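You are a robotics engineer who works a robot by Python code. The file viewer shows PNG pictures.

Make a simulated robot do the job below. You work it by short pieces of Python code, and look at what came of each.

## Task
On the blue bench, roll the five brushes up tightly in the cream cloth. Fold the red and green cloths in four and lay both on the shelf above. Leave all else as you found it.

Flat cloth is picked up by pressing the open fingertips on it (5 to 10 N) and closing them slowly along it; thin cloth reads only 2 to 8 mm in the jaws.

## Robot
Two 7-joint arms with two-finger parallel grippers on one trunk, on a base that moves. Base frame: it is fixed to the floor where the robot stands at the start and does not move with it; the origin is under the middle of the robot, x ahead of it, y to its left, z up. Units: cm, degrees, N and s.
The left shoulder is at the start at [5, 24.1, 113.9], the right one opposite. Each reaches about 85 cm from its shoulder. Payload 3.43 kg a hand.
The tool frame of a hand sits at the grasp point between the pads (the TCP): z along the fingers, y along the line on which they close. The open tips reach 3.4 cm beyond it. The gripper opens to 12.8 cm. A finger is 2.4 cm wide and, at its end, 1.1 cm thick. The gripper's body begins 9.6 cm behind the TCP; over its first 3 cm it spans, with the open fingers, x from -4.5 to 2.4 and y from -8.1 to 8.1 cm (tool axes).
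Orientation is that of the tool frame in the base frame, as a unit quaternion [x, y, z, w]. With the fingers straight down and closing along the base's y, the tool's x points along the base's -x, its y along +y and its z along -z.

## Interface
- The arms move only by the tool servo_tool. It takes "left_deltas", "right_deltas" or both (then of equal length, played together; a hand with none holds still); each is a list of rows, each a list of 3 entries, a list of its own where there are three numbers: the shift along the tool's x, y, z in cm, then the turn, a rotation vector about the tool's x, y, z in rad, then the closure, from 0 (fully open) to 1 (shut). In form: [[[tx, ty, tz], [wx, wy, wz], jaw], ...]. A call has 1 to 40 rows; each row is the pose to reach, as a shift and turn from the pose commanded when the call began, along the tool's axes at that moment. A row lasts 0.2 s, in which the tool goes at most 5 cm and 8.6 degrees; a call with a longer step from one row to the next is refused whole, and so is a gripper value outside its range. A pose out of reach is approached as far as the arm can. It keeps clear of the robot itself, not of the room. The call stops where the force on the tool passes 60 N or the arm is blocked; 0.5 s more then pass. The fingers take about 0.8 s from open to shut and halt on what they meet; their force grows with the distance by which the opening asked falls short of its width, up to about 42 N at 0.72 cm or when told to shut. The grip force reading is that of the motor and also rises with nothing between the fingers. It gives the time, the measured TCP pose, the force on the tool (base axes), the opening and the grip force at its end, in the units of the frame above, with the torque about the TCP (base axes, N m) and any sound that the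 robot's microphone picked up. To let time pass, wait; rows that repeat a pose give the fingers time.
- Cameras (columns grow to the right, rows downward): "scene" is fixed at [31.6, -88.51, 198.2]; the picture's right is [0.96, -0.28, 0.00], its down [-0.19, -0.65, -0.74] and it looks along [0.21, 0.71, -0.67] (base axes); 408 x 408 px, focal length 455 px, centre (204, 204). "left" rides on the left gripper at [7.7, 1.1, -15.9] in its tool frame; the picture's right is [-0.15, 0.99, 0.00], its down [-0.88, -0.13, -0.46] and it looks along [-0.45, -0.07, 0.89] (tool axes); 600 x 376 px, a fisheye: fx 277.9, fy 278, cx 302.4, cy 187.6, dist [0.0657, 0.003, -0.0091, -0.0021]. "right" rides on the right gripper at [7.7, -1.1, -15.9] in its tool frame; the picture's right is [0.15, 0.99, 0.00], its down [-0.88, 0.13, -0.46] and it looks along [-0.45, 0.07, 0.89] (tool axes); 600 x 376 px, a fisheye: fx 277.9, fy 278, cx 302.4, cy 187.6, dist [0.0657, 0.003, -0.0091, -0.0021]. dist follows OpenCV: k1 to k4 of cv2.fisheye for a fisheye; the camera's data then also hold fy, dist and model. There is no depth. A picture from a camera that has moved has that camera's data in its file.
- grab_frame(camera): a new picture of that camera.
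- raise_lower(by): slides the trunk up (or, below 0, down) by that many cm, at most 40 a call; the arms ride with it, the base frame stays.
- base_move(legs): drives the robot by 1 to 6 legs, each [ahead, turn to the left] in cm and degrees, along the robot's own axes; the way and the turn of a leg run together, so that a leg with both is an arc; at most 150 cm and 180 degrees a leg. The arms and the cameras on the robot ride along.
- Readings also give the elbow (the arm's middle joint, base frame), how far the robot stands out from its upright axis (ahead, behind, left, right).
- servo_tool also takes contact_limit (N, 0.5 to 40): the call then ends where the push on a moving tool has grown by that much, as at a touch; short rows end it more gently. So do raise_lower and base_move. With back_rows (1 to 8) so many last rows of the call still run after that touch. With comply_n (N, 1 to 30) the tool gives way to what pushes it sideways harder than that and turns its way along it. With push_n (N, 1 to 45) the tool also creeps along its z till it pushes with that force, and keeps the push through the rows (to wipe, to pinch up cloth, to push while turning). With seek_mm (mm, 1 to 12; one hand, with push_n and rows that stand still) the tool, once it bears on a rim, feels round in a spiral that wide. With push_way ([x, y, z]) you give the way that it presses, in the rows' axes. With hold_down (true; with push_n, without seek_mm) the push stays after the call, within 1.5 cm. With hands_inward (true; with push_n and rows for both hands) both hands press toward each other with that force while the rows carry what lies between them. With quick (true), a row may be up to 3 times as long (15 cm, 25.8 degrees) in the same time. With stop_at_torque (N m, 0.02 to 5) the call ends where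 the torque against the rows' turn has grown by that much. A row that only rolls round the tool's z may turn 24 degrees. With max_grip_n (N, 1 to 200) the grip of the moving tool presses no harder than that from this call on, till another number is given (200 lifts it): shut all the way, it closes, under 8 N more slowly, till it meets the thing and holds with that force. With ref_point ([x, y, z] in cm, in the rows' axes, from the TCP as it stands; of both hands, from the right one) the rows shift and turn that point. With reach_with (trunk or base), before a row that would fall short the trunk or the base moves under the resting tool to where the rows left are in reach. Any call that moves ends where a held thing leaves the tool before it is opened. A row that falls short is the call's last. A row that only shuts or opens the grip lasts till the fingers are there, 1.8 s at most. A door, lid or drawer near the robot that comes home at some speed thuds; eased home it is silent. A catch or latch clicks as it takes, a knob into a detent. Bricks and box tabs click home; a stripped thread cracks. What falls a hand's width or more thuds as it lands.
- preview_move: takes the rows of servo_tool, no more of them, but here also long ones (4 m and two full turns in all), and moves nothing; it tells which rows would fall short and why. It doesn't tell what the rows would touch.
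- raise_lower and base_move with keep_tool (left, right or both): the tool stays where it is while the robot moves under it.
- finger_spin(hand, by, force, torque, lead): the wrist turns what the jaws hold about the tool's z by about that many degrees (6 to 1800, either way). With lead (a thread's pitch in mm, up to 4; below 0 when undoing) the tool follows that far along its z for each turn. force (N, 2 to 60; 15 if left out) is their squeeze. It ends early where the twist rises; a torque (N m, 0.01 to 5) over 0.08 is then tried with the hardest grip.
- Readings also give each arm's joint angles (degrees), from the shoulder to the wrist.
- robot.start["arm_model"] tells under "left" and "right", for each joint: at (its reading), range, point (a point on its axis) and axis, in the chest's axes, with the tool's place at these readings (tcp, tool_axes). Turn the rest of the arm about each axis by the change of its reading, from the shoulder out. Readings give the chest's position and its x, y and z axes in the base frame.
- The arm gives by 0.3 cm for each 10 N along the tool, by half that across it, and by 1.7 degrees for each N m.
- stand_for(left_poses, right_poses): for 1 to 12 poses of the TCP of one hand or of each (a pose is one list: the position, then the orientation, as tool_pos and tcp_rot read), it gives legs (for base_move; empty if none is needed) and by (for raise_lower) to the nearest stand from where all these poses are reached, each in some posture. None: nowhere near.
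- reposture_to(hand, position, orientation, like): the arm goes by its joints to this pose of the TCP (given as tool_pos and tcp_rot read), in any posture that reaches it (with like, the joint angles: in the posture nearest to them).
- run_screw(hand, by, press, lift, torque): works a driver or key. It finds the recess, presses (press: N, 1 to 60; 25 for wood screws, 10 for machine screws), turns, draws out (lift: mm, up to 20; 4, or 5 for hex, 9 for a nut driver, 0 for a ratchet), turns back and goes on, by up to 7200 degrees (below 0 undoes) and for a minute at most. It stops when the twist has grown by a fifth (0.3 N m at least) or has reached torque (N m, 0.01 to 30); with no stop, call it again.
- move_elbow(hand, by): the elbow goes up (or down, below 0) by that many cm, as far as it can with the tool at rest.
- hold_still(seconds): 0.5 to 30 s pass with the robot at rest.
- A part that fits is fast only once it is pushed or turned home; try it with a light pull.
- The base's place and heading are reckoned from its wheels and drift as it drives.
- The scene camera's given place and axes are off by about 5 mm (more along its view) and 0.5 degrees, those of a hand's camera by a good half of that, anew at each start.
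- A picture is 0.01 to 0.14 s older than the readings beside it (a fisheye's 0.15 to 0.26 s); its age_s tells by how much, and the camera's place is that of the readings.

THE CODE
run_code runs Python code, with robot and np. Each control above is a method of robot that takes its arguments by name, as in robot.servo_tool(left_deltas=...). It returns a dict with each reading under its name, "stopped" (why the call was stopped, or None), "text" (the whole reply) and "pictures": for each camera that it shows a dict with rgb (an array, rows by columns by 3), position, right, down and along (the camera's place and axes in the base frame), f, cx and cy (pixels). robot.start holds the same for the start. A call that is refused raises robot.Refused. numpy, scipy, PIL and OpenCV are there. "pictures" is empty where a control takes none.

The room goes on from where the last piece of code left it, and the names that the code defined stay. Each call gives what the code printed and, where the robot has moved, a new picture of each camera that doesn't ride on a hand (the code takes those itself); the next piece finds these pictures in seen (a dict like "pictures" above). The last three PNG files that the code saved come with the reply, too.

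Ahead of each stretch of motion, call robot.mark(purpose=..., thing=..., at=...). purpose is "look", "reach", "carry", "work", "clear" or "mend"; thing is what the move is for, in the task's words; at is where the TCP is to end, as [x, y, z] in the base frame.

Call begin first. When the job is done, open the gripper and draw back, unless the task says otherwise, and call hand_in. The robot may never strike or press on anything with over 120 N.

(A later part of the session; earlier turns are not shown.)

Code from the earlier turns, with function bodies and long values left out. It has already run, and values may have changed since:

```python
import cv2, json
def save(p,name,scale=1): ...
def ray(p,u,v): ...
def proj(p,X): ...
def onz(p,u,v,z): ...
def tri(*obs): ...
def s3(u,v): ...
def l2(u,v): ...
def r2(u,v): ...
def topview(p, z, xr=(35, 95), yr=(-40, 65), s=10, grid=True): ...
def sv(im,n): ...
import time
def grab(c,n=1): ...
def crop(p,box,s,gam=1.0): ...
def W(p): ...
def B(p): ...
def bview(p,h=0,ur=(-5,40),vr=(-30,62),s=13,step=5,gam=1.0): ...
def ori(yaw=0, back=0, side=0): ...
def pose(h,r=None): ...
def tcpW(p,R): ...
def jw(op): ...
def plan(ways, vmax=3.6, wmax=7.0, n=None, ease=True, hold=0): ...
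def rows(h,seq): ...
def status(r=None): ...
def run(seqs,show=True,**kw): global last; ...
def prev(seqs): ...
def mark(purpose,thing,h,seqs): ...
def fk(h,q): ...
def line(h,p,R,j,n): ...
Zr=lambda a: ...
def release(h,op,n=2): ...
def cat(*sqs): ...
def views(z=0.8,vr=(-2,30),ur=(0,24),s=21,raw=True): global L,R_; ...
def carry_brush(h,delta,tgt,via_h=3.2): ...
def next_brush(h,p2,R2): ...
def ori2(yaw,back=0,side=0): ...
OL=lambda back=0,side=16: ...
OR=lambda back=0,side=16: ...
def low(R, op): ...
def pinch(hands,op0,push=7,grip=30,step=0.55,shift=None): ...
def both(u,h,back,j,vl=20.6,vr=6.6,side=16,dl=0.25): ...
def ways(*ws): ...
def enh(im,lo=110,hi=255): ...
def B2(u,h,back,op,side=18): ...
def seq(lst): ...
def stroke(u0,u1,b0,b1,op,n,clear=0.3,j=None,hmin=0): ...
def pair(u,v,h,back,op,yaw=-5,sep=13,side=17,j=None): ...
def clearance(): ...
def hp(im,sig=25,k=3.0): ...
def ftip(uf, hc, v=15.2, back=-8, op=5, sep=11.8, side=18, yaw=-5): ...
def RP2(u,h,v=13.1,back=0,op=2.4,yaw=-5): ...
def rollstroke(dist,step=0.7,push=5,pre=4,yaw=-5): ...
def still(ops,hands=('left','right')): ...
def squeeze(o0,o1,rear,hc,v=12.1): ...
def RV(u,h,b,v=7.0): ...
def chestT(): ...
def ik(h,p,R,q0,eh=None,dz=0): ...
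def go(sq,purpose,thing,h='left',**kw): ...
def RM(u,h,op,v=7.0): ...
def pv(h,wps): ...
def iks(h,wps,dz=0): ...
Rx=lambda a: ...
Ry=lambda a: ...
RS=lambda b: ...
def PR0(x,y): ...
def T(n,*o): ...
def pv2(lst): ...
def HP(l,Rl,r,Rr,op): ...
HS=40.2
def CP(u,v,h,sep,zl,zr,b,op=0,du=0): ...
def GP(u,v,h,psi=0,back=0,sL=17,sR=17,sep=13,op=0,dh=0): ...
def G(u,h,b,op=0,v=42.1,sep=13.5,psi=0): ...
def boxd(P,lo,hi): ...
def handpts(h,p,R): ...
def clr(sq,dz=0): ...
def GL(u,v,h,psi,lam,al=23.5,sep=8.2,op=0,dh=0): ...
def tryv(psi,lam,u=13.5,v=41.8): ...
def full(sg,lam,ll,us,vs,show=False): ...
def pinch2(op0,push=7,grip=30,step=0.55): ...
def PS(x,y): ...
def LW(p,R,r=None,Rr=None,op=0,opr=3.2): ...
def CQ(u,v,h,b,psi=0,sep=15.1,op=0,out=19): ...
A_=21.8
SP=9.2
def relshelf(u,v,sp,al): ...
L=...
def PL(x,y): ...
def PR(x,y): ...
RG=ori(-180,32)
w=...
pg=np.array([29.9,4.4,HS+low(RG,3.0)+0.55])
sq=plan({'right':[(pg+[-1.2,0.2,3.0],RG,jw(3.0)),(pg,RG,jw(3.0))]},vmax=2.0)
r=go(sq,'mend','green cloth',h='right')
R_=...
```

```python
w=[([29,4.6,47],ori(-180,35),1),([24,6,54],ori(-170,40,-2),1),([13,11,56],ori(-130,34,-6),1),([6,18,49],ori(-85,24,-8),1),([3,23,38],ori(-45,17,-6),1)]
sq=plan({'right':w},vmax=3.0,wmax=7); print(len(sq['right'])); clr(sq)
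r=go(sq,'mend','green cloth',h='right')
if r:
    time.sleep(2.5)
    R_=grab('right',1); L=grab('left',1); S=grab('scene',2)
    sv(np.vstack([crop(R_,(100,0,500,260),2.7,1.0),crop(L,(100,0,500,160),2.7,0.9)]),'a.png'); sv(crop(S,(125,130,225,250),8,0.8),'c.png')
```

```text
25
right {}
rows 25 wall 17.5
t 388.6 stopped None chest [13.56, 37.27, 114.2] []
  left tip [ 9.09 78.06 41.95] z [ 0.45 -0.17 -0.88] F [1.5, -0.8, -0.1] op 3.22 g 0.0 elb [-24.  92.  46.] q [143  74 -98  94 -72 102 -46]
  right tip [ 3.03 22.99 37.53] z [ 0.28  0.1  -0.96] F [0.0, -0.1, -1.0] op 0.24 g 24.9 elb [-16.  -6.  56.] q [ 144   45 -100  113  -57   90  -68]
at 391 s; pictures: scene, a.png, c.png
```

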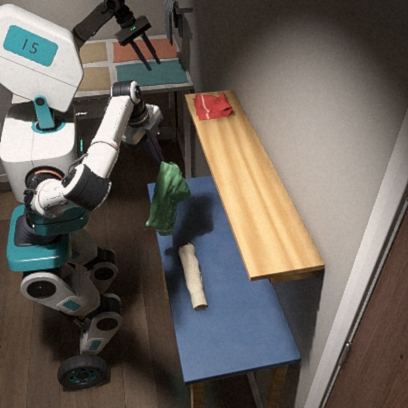

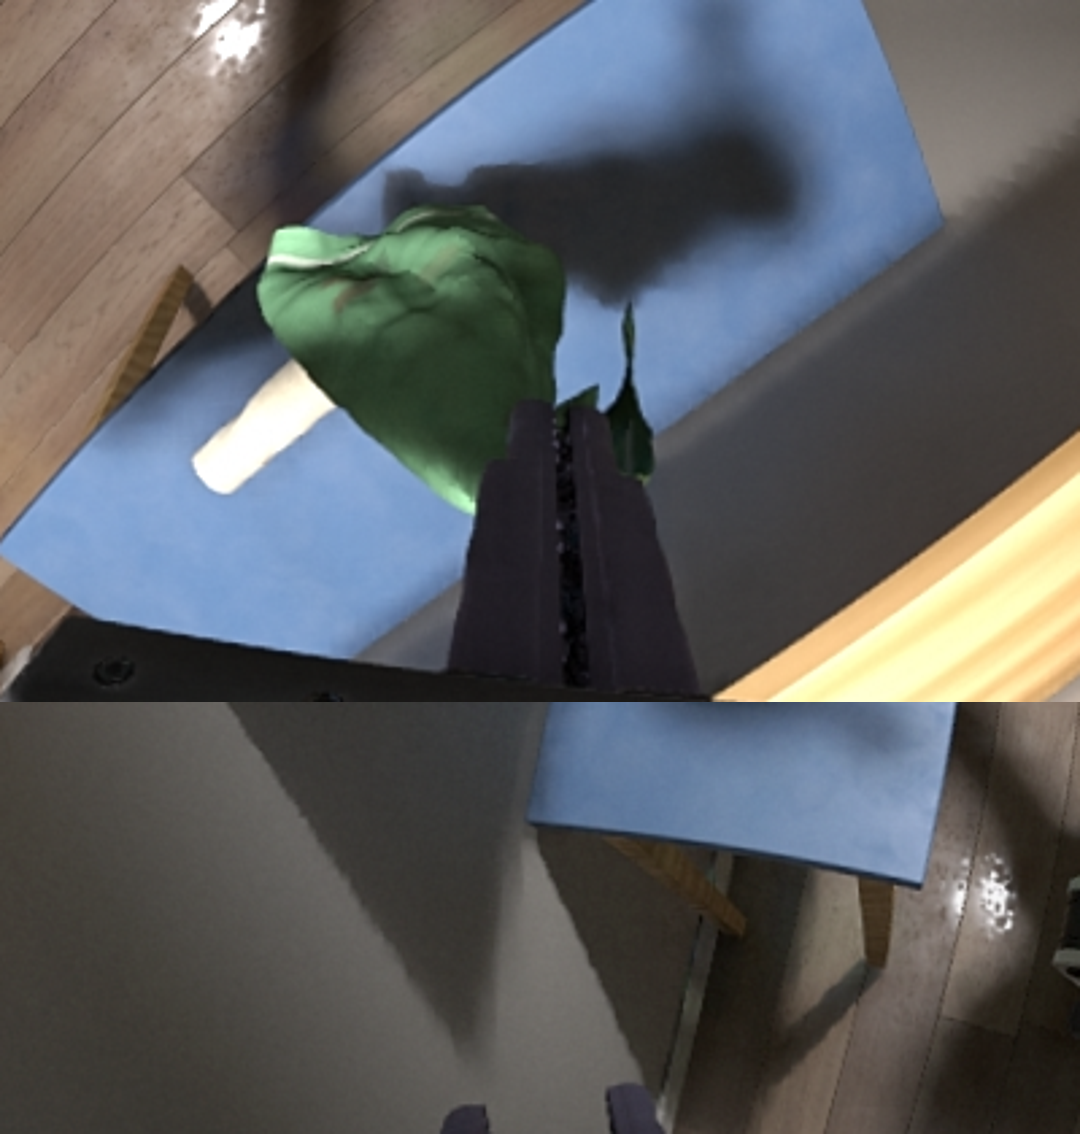

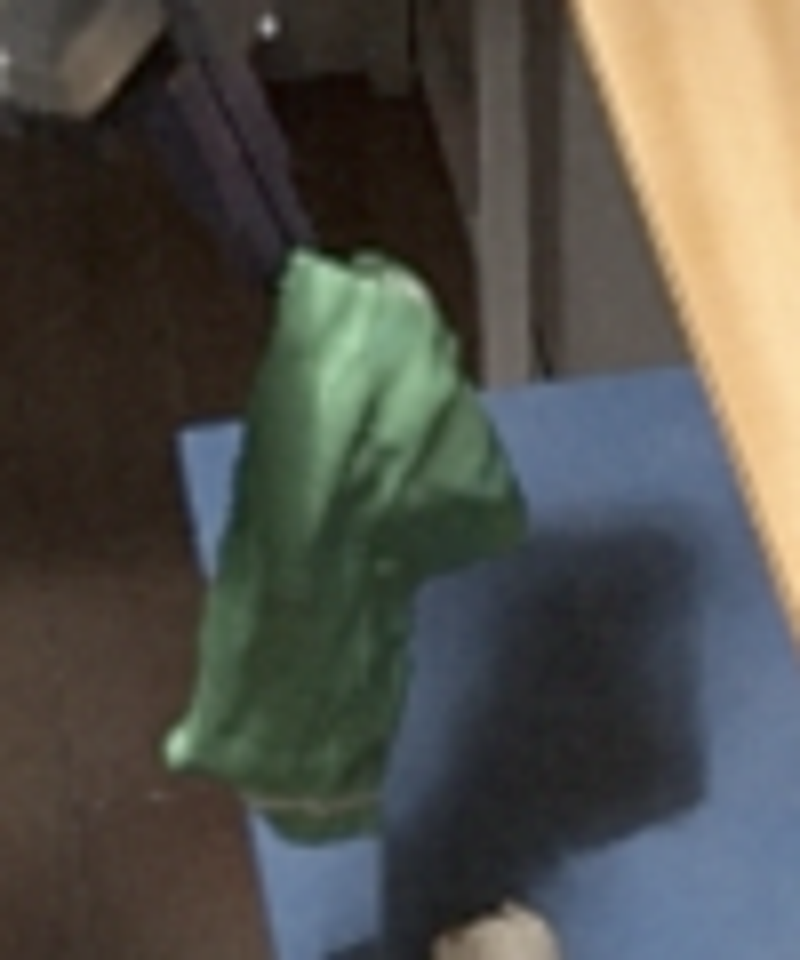

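```python
w=[([-1.5,24,30],ori(-42,13,-5),1),([-3,24.5,20],ori(-40,12,-5),1),([-1.5,26,11],ori(-40,13,-5),1),([3.5,31,5.2],ori(-40,15,-7),1),([10,38.5,3.0],ori(-40,18,-10),1),([17,46.5,2.1],ori(-40,21,-13),1),([21.5,51.5,1.6],ori(-40,23,-15),1)]
sq=plan({'right':w},vmax=3.0,wmax=7); print(len(sq['right'])); clr(sq)
r=go(sq,'mend','green cloth',h='right')
if r:
    views(0.6,vr=(22,60),ur=(-2,30),s=16)
    S=grab('scene',4); sv(crop(S,(130,150,250,250),7,0.75),'b.png')
```

```text
24
right {}
rows 24 wall 21.0
t 397.1 stopped None chest [13.55, 37.27, 114.69] []
  left tip [ 9.08 78.06 41.94] z [ 0.45 -0.17 -0.88] F [1.4, 0.2, 0.1] op 3.22 g 0.1 elb [-24.  92.  46.] q [143  74 -98  95 -72 102 -46]
  right tip [21.62 51.43  1.69] z [ 0.38  0.26 -0.89] F [-1.3, -1.0, -1.6] op 0.24 g 25.6 elb [ 1. 19. 37.] q [  90   -5 -115   68 -102   47  -60]
at 397 s; pictures: scene, a.png, c.png, b.png
```

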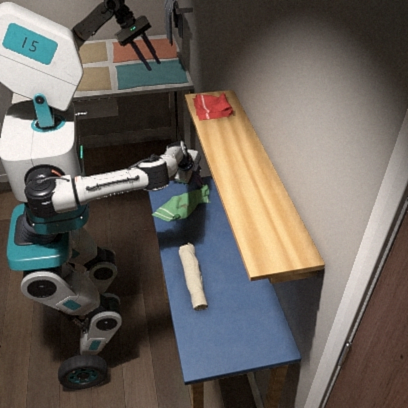

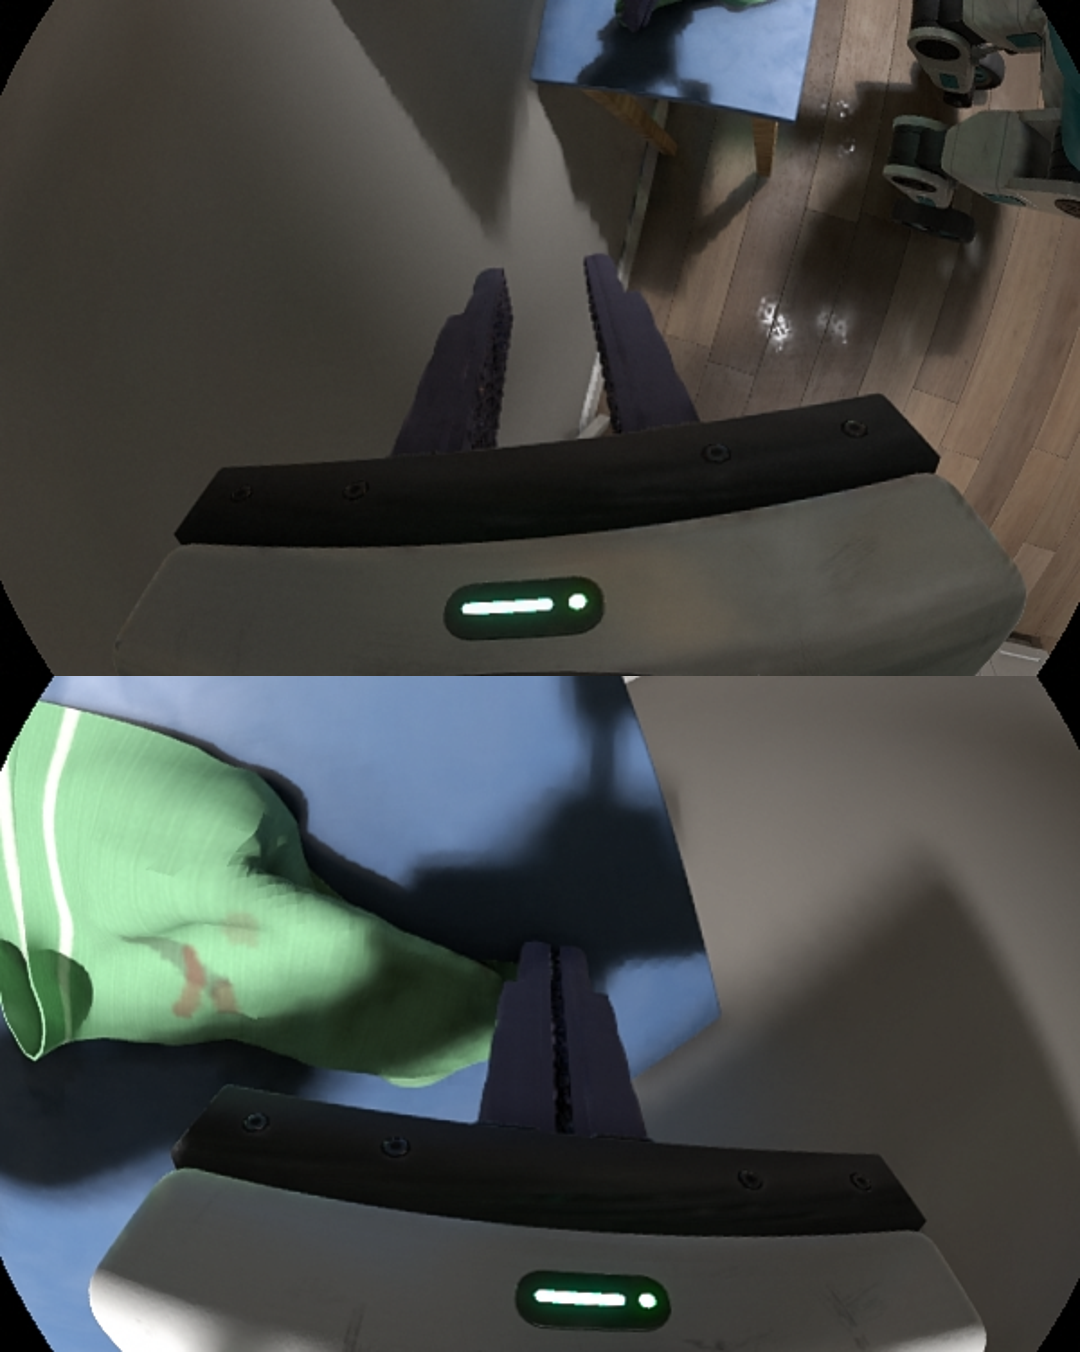

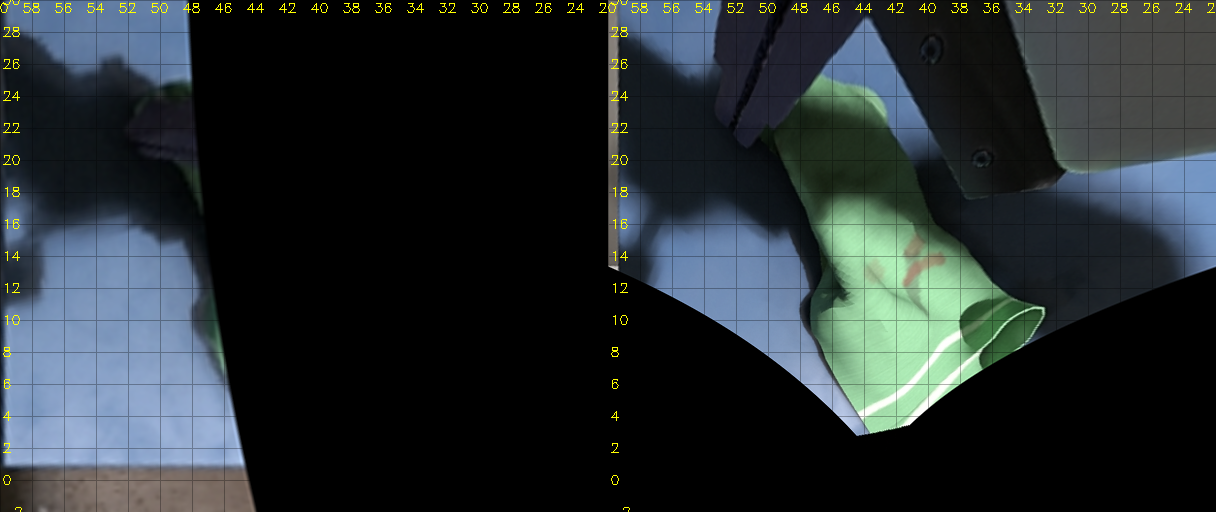

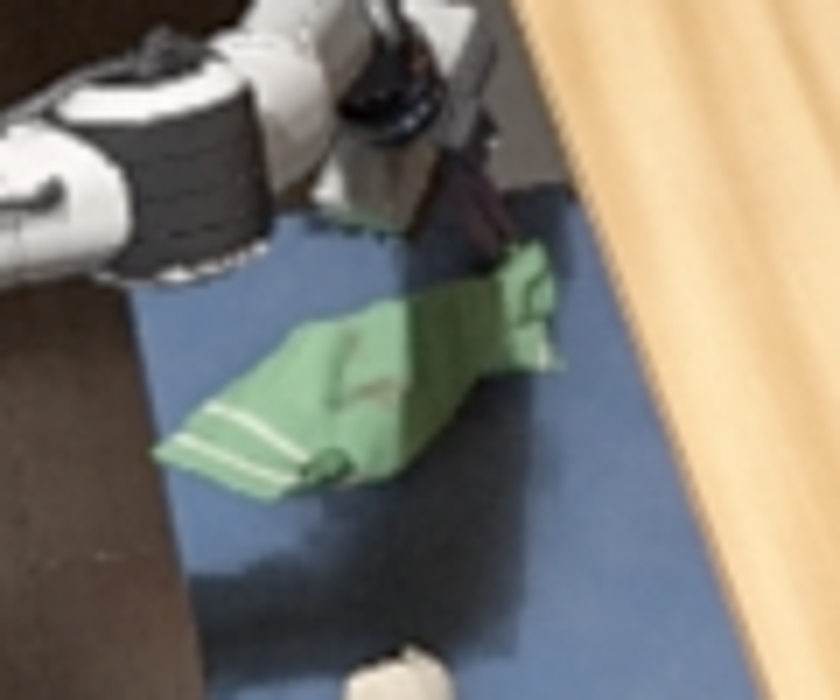

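```python
w=ways(HP([7,72,33],ori(106,20,16),[23,47,3.0],ori(-50,25,-15),3.0),HP([5,60,17],ori(100,10,22),[25,42,3.0],ori(-65,27,-16),3.0),HP([5.5,48.5,5.5],ori(97,2,26),[26.3,38,1.8],ori(-78,29,-17),3.0))
w['right']=[(p,R,1.0) for p,R,j in w['right']]
sq=plan(w,vmax=3.6,wmax=7); print(len(sq['right'])); clr(sq)
r=go(sq,'mend','green cloth')
if r:
    views(0.6,vr=(26,58),ur=(-2,32),s=18)
    S=grab('scene',4); sv(crop(S,(130,150,250,250),7,0.75),'b.png')
```

```text
15
left {}
right {}
hand-hand points 9.9 14
rows 15 wall 14.8
t 400.5 stopped None chest [13.55, 37.27, 114.66] []
  left tip [ 5.49 48.4   5.55] z [ 0.03 -0.44 -0.9 ] F [-0.3, 1.5, 2.2] op 2.94 g 0.0 elb [-9. 85. 40.] q [ 100   50 -117  116  -80   46  -26]
  right tip [26.25 38.01  1.77] z [ 0.46  0.29 -0.84] F [-0.4, 2.0, -1.1] op 0.24 g 25.7 elb [-0.  6. 36.] q [  89   18 -113   82 -114   40  -26]
at 400 s; pictures: scene, a.png, c.png, b.png
```

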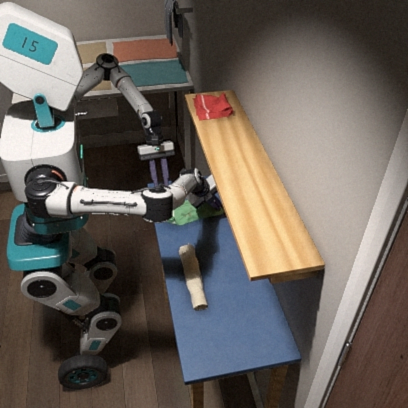

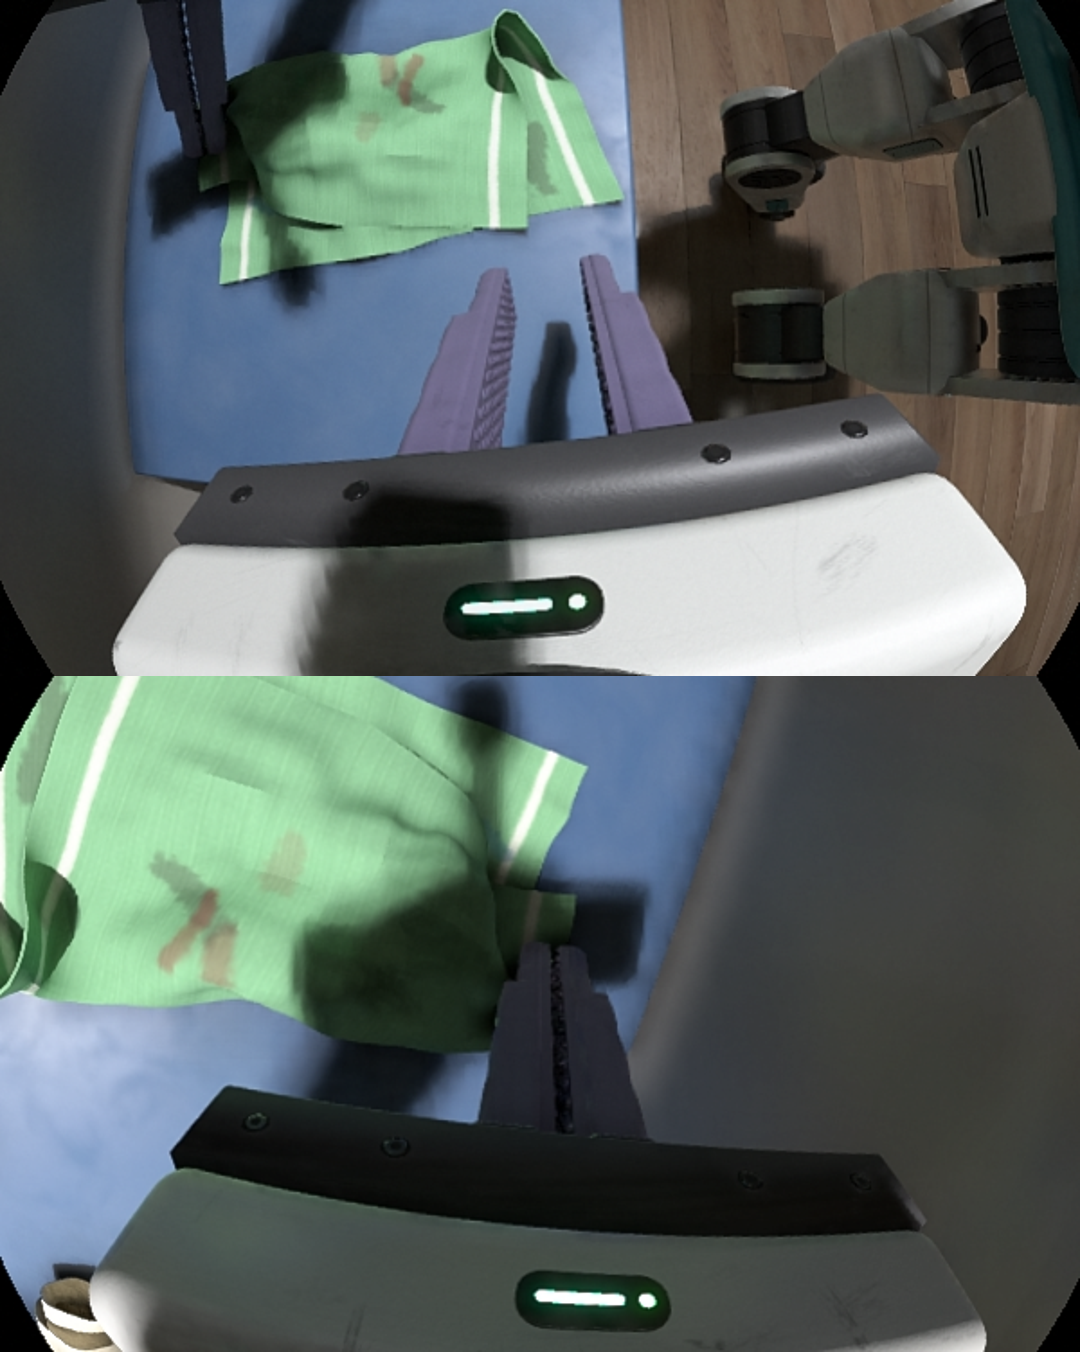

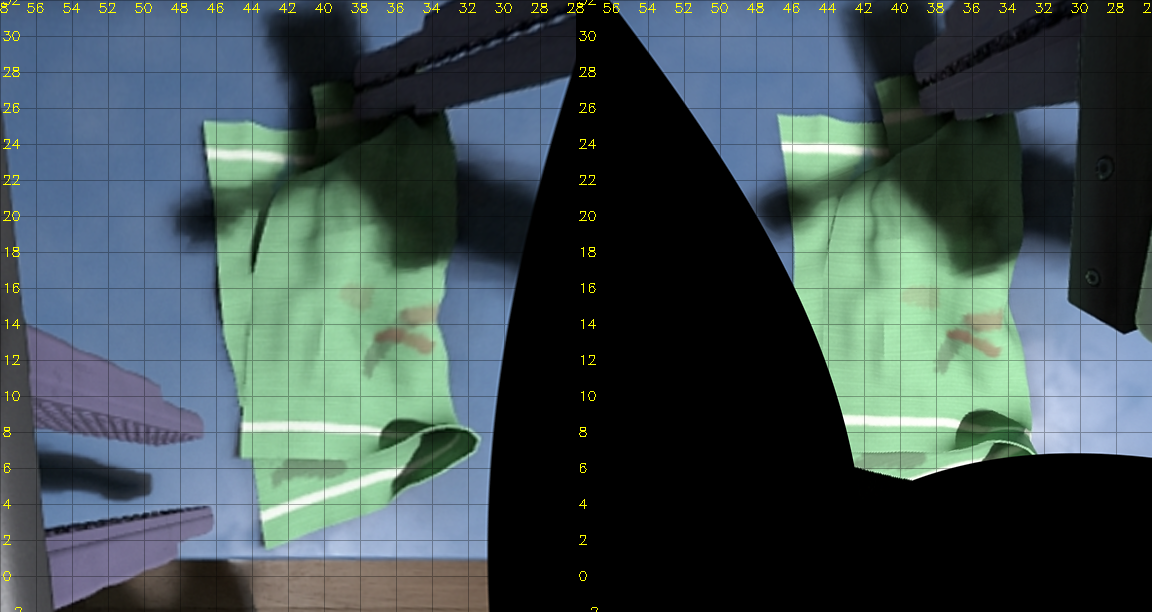

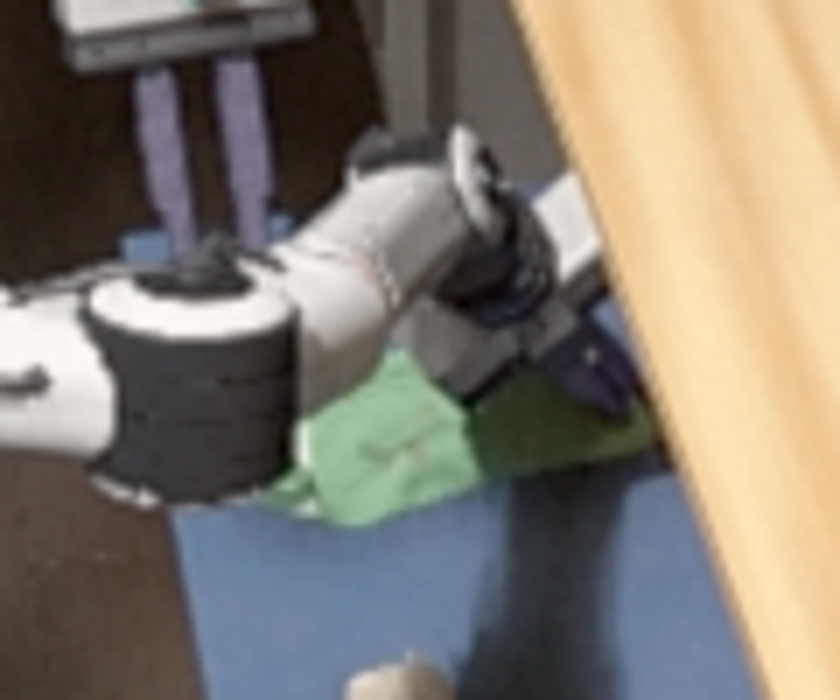

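```python
import inspect
status()
```

```text
t 400.5 stopped None chest [13.55, 37.27, 114.66] []
  left tip [ 5.49 48.4   5.55] z [ 0.03 -0.44 -0.9 ] F [-0.3, 1.5, 2.2] op 2.94 g 0.0 elb [-9. 85. 40.] q [ 100   50 -117  116  -80   46  -26]
  right tip [26.25 38.01  1.77] z [ 0.46  0.29 -0.84] F [-0.4, 2.0, -1.1] op 0.24 g 25.7 elb [-0.  6. 36.] q [  89   18 -113   82 -114   40  -26]
at 400 s; pictures: none, as the robot has not moved
```

```python
views(0.3,(22,60),(-2,34),24)
S=grab('scene'); sv('s.png',crop(S,(90,110,260,260),5)) if False else None
```

```text
at 400 s; pictures: a.png, c.png
```

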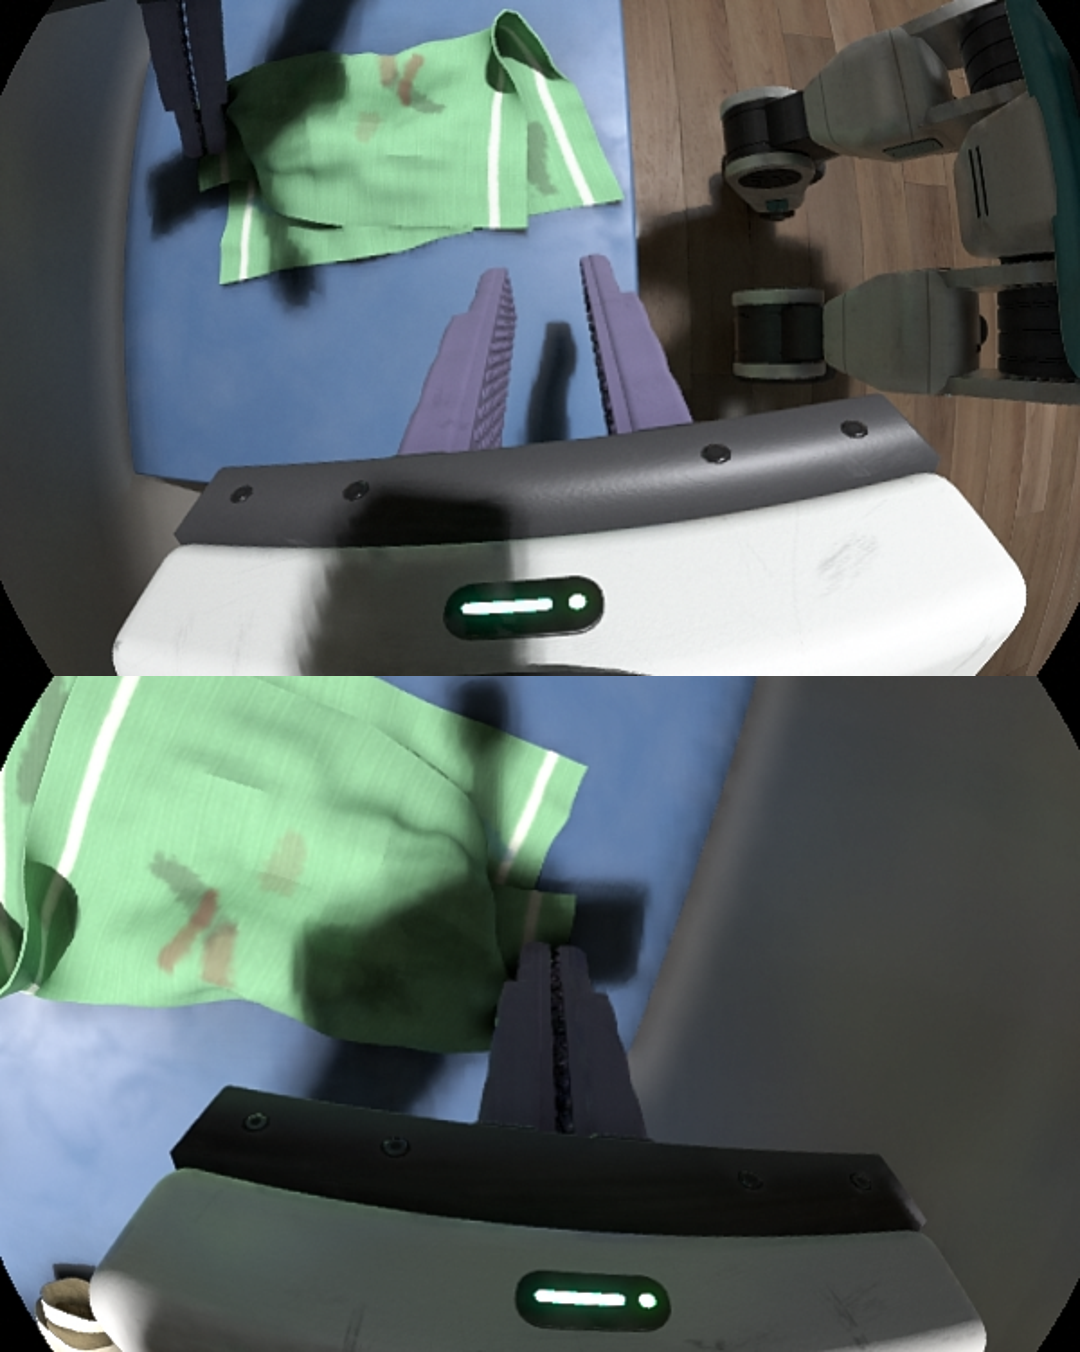

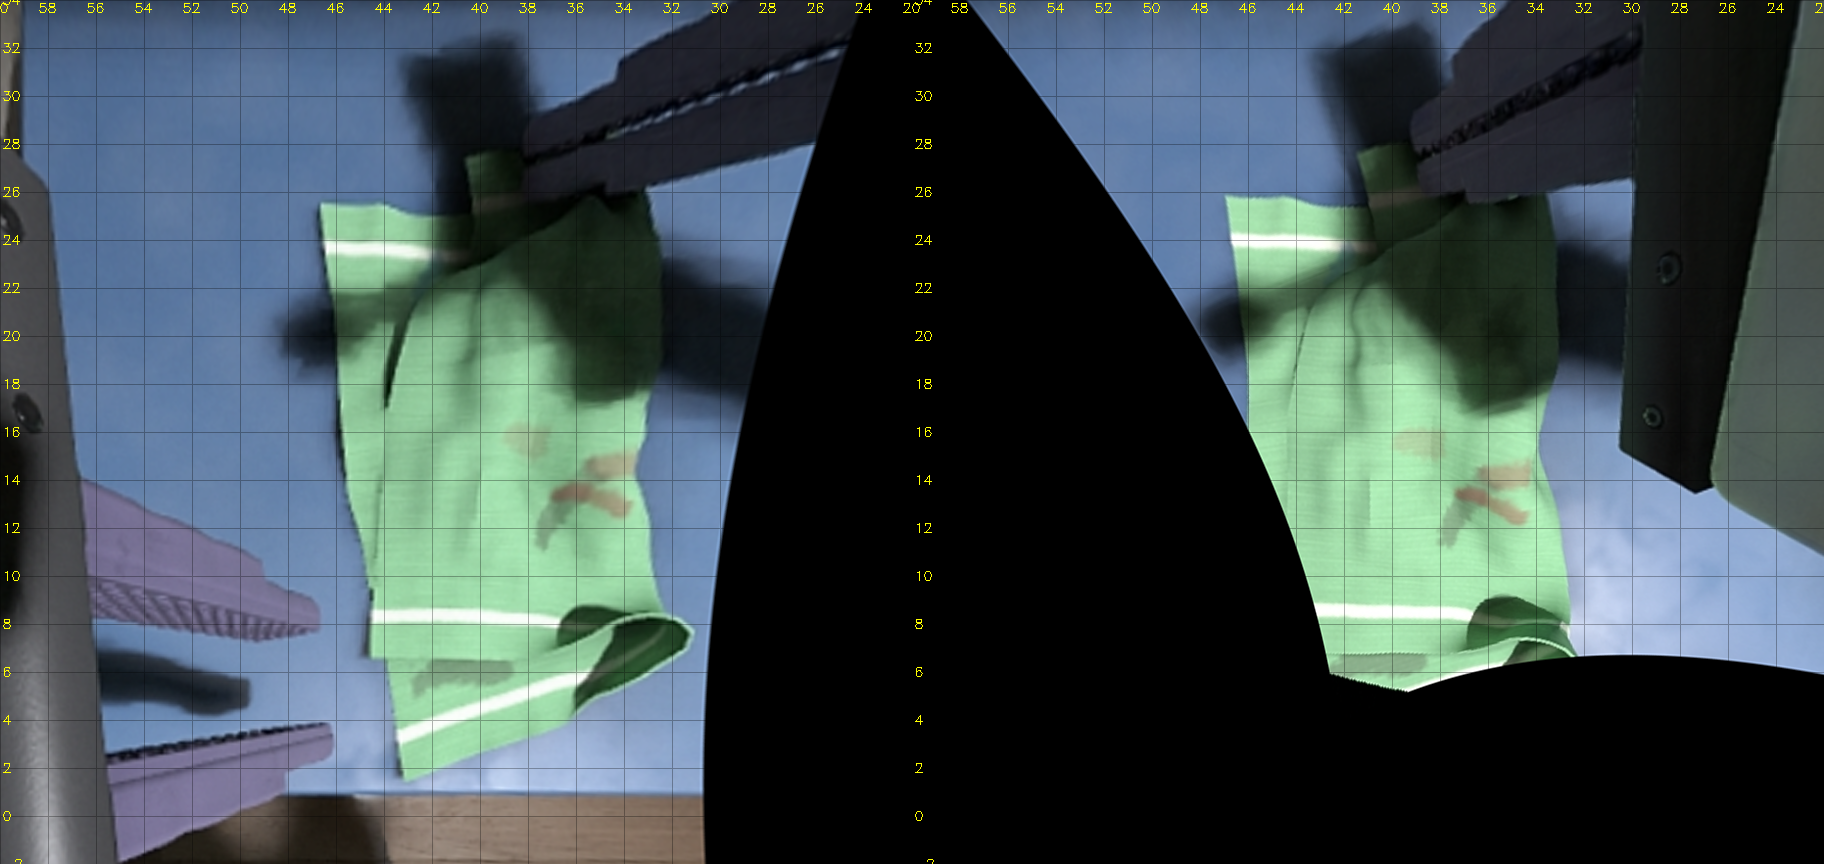

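```python
for h in ('left','right'):
    print(h,[j['range'] for j in robot.start['arm_model'][h]['joints']] if 'joints' in robot.start['arm_model'][h] else robot.start['arm_model'][h])
# the piece of my own code in which CQ was defined
src,_=inspect.findsource(CQ); print(''.join(src)[:3000])
```

```text
left {'at': [165.79, 15.34, -128.32, 65.69, -22.93, 115.16, -139.89], 'range': [[-66.0, 170.0], [-23.0, 147.0], [-147.0, 147.0], [2.0, 144.0], [-164.0, 164.0], [-115.0, 115.0], [-172.0, 172.0]], 'point': [[5.0, 17.67, 0.0], [5.0, 24.11, 0.0], [7.2, 26.58, 8.69], [13.64, 30.8, 29.08], [20.18, 26.33, 34.87], [34.29, 14.49, 43.63], [34.31, 14.47, 38.13]], 'axis': [[0.0, -1.0, 0.0], [-0.9694, 0.0, 0.2455], [-0.2368, -0.2645, -0.9349], [0.7203, 0.598, -0.3516], [-0.6917, 0.5806, -0.4295], [0.6428, 0.766, 0.0003], [-0.0039, 0.0029, 1.0]], 'slides': [False, False, False, False, False, False, False], 'tcp': [34.38, 14.42, 20.03], 'tool_axes': [[-1.0, -0.0019, -0.0039], [-0.0019, 1.0, -0.0029], [0.0039, -0.0029, -1.0]]}
right {'at': [161.02, 15.7, -122.25, 72.37, -25.78, 108.47, -133.06], 'range': [[-66.0, 170.0], [-23.0, 147.0], [-147.0, 147.0], [2.0, 144.0], [-164.0, 164.0], [-115.0, 115.0], [-172.0, 172.0]], 'point': [[5.0, -17.68, 0.0], [5.0, -24.12, 0.0], [7.91, -26.63, 8.47], [15.86, -30.88, 28.31], [22.32, -25.22, 33.05], [35.51, -11.07, 39.51], [35.52, -11.07, 34.01]], 'axis': [[0.0, -1.0, 0.0], [0.9456, 0.0, -0.3252], [0.3131, -0.2706, 0.9103], [-0.7527, 0.5138, 0.4116], [0.6467, 0.6939, 0.3166], [-0.7313, 0.682, -0.001], [0.0005, -0.0008, -1.0]], 'slides': [False, False, False, False, False, False, False], 'tcp': [35.53, -11.09, 15.91], 'tool_axes': [[-1.0, -0.001, -0.0005], [-0.001, 1.0, -0.0008], [0.0005, -0.0008, -1.0]]}
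at 400 s; pictures: none, as the robot has not moved
```

```python
def CR(u,v,h,b,psi=0,sep=15.1,op=0,out=23,dh=0):
    Z=Zr(psi); c=np.array([u,v,h],float); d=Z.apply([0,sep/2,0])
    return HP(c+d+[0,0,dh],Zr(psi-out)*ori(180,b),c-d-[0,0,dh],Zr(psi+out)*ori(0,b),op)
def H2(l,Rl,ol,r,Rr,orr): return {'left':(np.array(l,float),Rl,jw(ol)),'right':(np.array(r,float),Rr,jw(orr))}
pl,Rl=pose('left'); pr,Rr=pose('right')
appr=[H2(pl,Rl,2.94,(27.0,36.2,1.3),Rr,0),
      H2(pl,Rl,2.94,(27.0,36.0,1.5),Rr,2.0),
      H2((7,49.8,5.6),ori(95,2,27),2.9,(25,35,5),ori(-76,27,-15),2.9),
      H2((14,50.5,5.5),ori(88,0,28),2.9,(14,35.5,7),ori(-68,20,-6),2.9),
      H2((20,47,4.6),Zr(-105)*ori(180,26),2.9,(4.5,39,5.5),Zr(-59)*ori(0,15),2.9),
      H2((21.8,44.5,3.4),Zr(-105)*ori(180,25),2.9,(3.6,41,3.5),Zr(-59)*ori(0,25),2.9)]
rest=[CR(13,42.3,0.9,25,-82,18.2,2.9),CR(13,42.3,0.9,25,-82,15.3),CR(10.5,44.5,4.5,25,-72),CR(6.5,45,9,25,-52),CR(3.5,44,17,24,-28),CR(1.5,42.5,26,21,-8),CR(-0.8,42,24,19),CR(-1.6,42,18,19),CR(-0.6,42,11.5,19),CR(4.5,42,6.2,23),CR(12,42,4.5,28),CR(18,42,5,32),CR(23,42,7,35),CR(19.5,42,7.8,33),CR(15,42,6.2,31),CR(10.6,42,1.8,30)]
print(pv2(appr+rest))
clr(seq(appr+rest))
S=grab('scene',4); sv(crop(S,(90,110,290,290),5,0.7),'b.png')
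```

```text
every row is in reach
left {('body', 'wall'): (np.float64(1.5), 6), ('wrist', 'shelf'): (np.float64(3.4), 9), ('wrist', 'wall'): (np.float64(3.8), 6), ('fore', 'shelf'): (np.float64(2.6), 5), ('fore', 'wall'): (np.float64(3.8), 6)}
right {}
hand-hand points 2.2 14
at 400 s; pictures: scene, b.png
```

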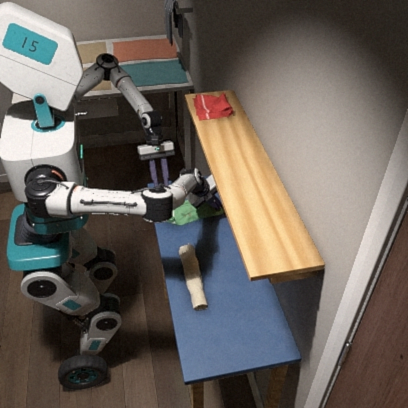

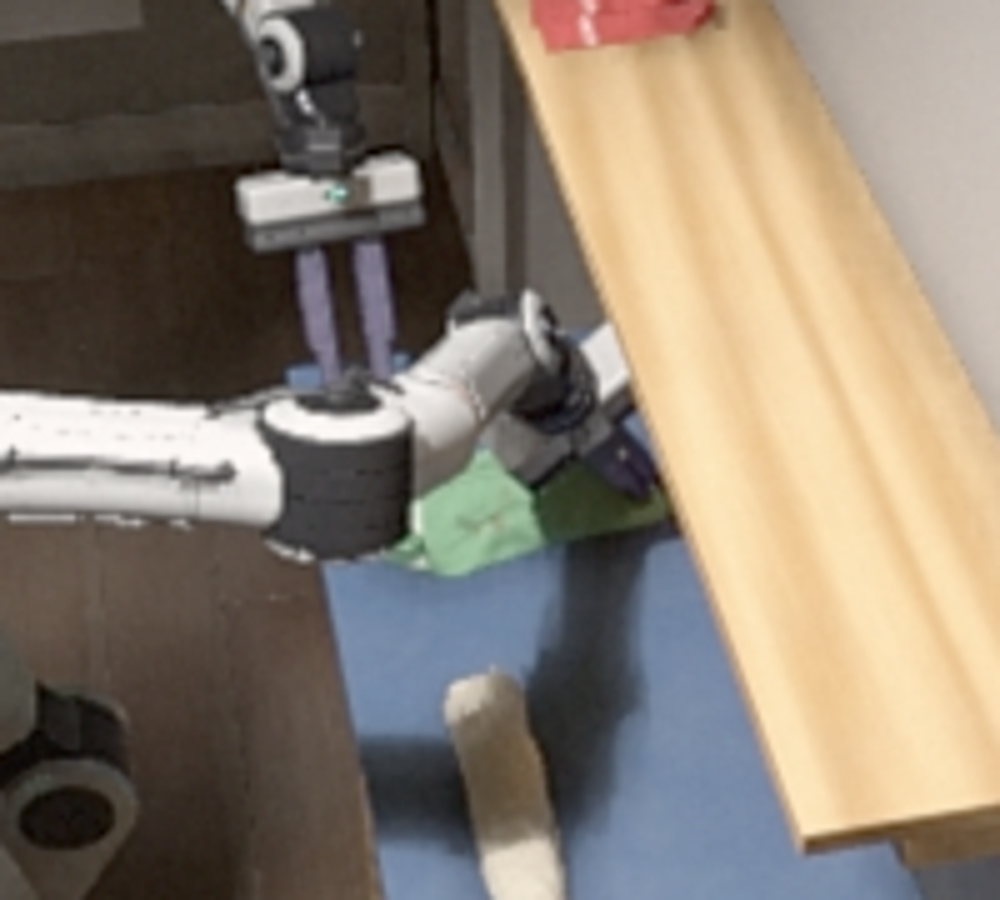

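```python
S=grab('scene',8)
im=crop(S,(235,245,345,375),8,0.55)
def dr(im,P,box,s,col):
    uv=(proj(S,W(np.array(P,float)))-np.array(box[:2])+0.5)*s
    for a,b in zip(uv[:-1],uv[1:]): cv2.line(im,tuple(a.round().astype(int).tolist()),tuple(b.round().astype(int).tolist()),col,1)
im2=im.copy()
for h in (40.2,38,35,32,29,26): dr(im2,[[16.7,-25,h],[34.3,-25,h]],(235,245),8,(255,0,0))
for u in (16.7,22,26,30,34.3): dr(im2,[[u,-25,40.2],[u,-25,26]],(235,245),8,(0,255,0))
sv(np.hstack([im,im2]),'b.png')
```

```text
at 400 s; pictures: b.png
```

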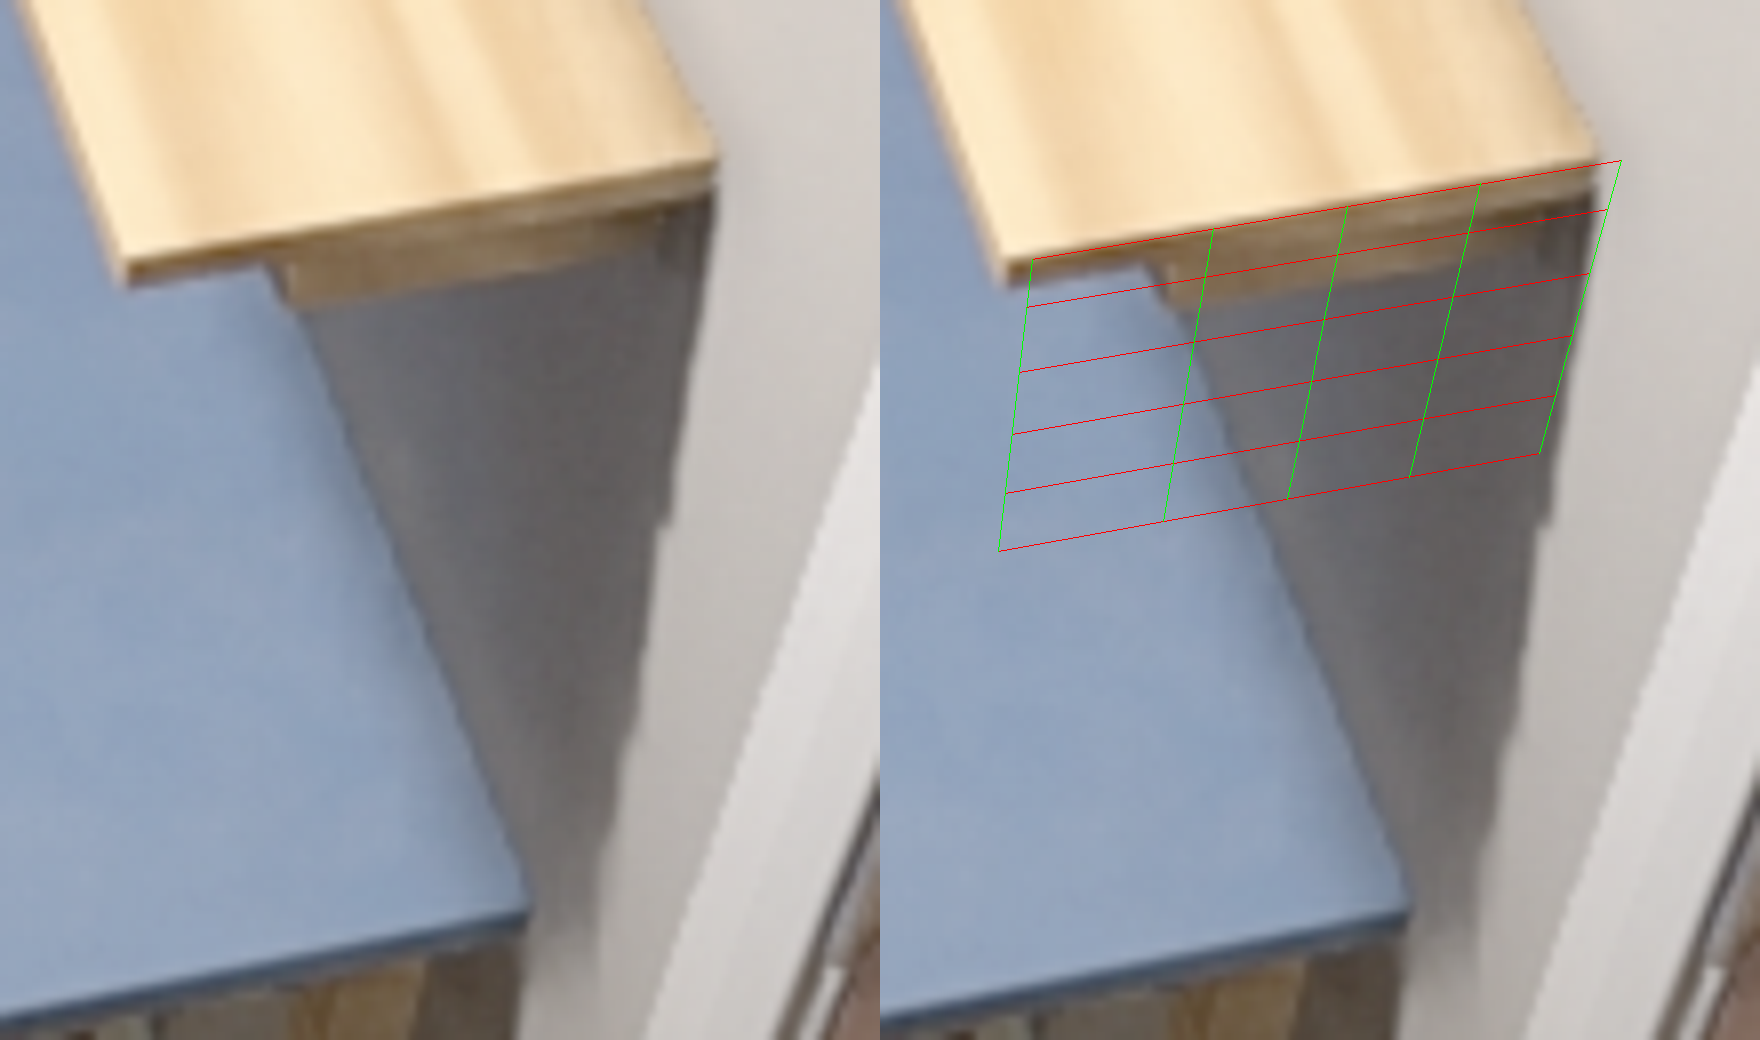

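```python
pr,Rr=pose('right')
sq=plan({'right':[((27.7,36.9,1.8),Rr,1.0),((29.0,35.7,1.6),Rr,1.0)]},vmax=1.0)
print(len(sq['right'])); clr(sq)
r=go(sq,'mend','green cloth',h='right')
views(0.3,(26,56),(-2,32),26)
```

```text
6
right {('body', 'wall'): (np.float64(3.2), 5)}
rows 6 wall 4.9
t 402.0 stopped None chest [13.56, 37.26, 114.83] []
  left tip [ 5.47 48.4   5.57] z [ 0.03 -0.44 -0.9 ] F [0.3, 1.3, 1.7] op 2.94 g 0.1 elb [-9. 85. 40.] q [ 100   50 -117  116  -80   46  -26]
  right tip [29.13 35.73  1.59] z [ 0.46  0.29 -0.84] F [-1.2, 1.3, -0.9] op 0.24 g 25.4 elb [-0.  6. 36.] q [  88   19 -114   76 -107   37  -36]
at 402 s; pictures: scene, a.png, c.png
```

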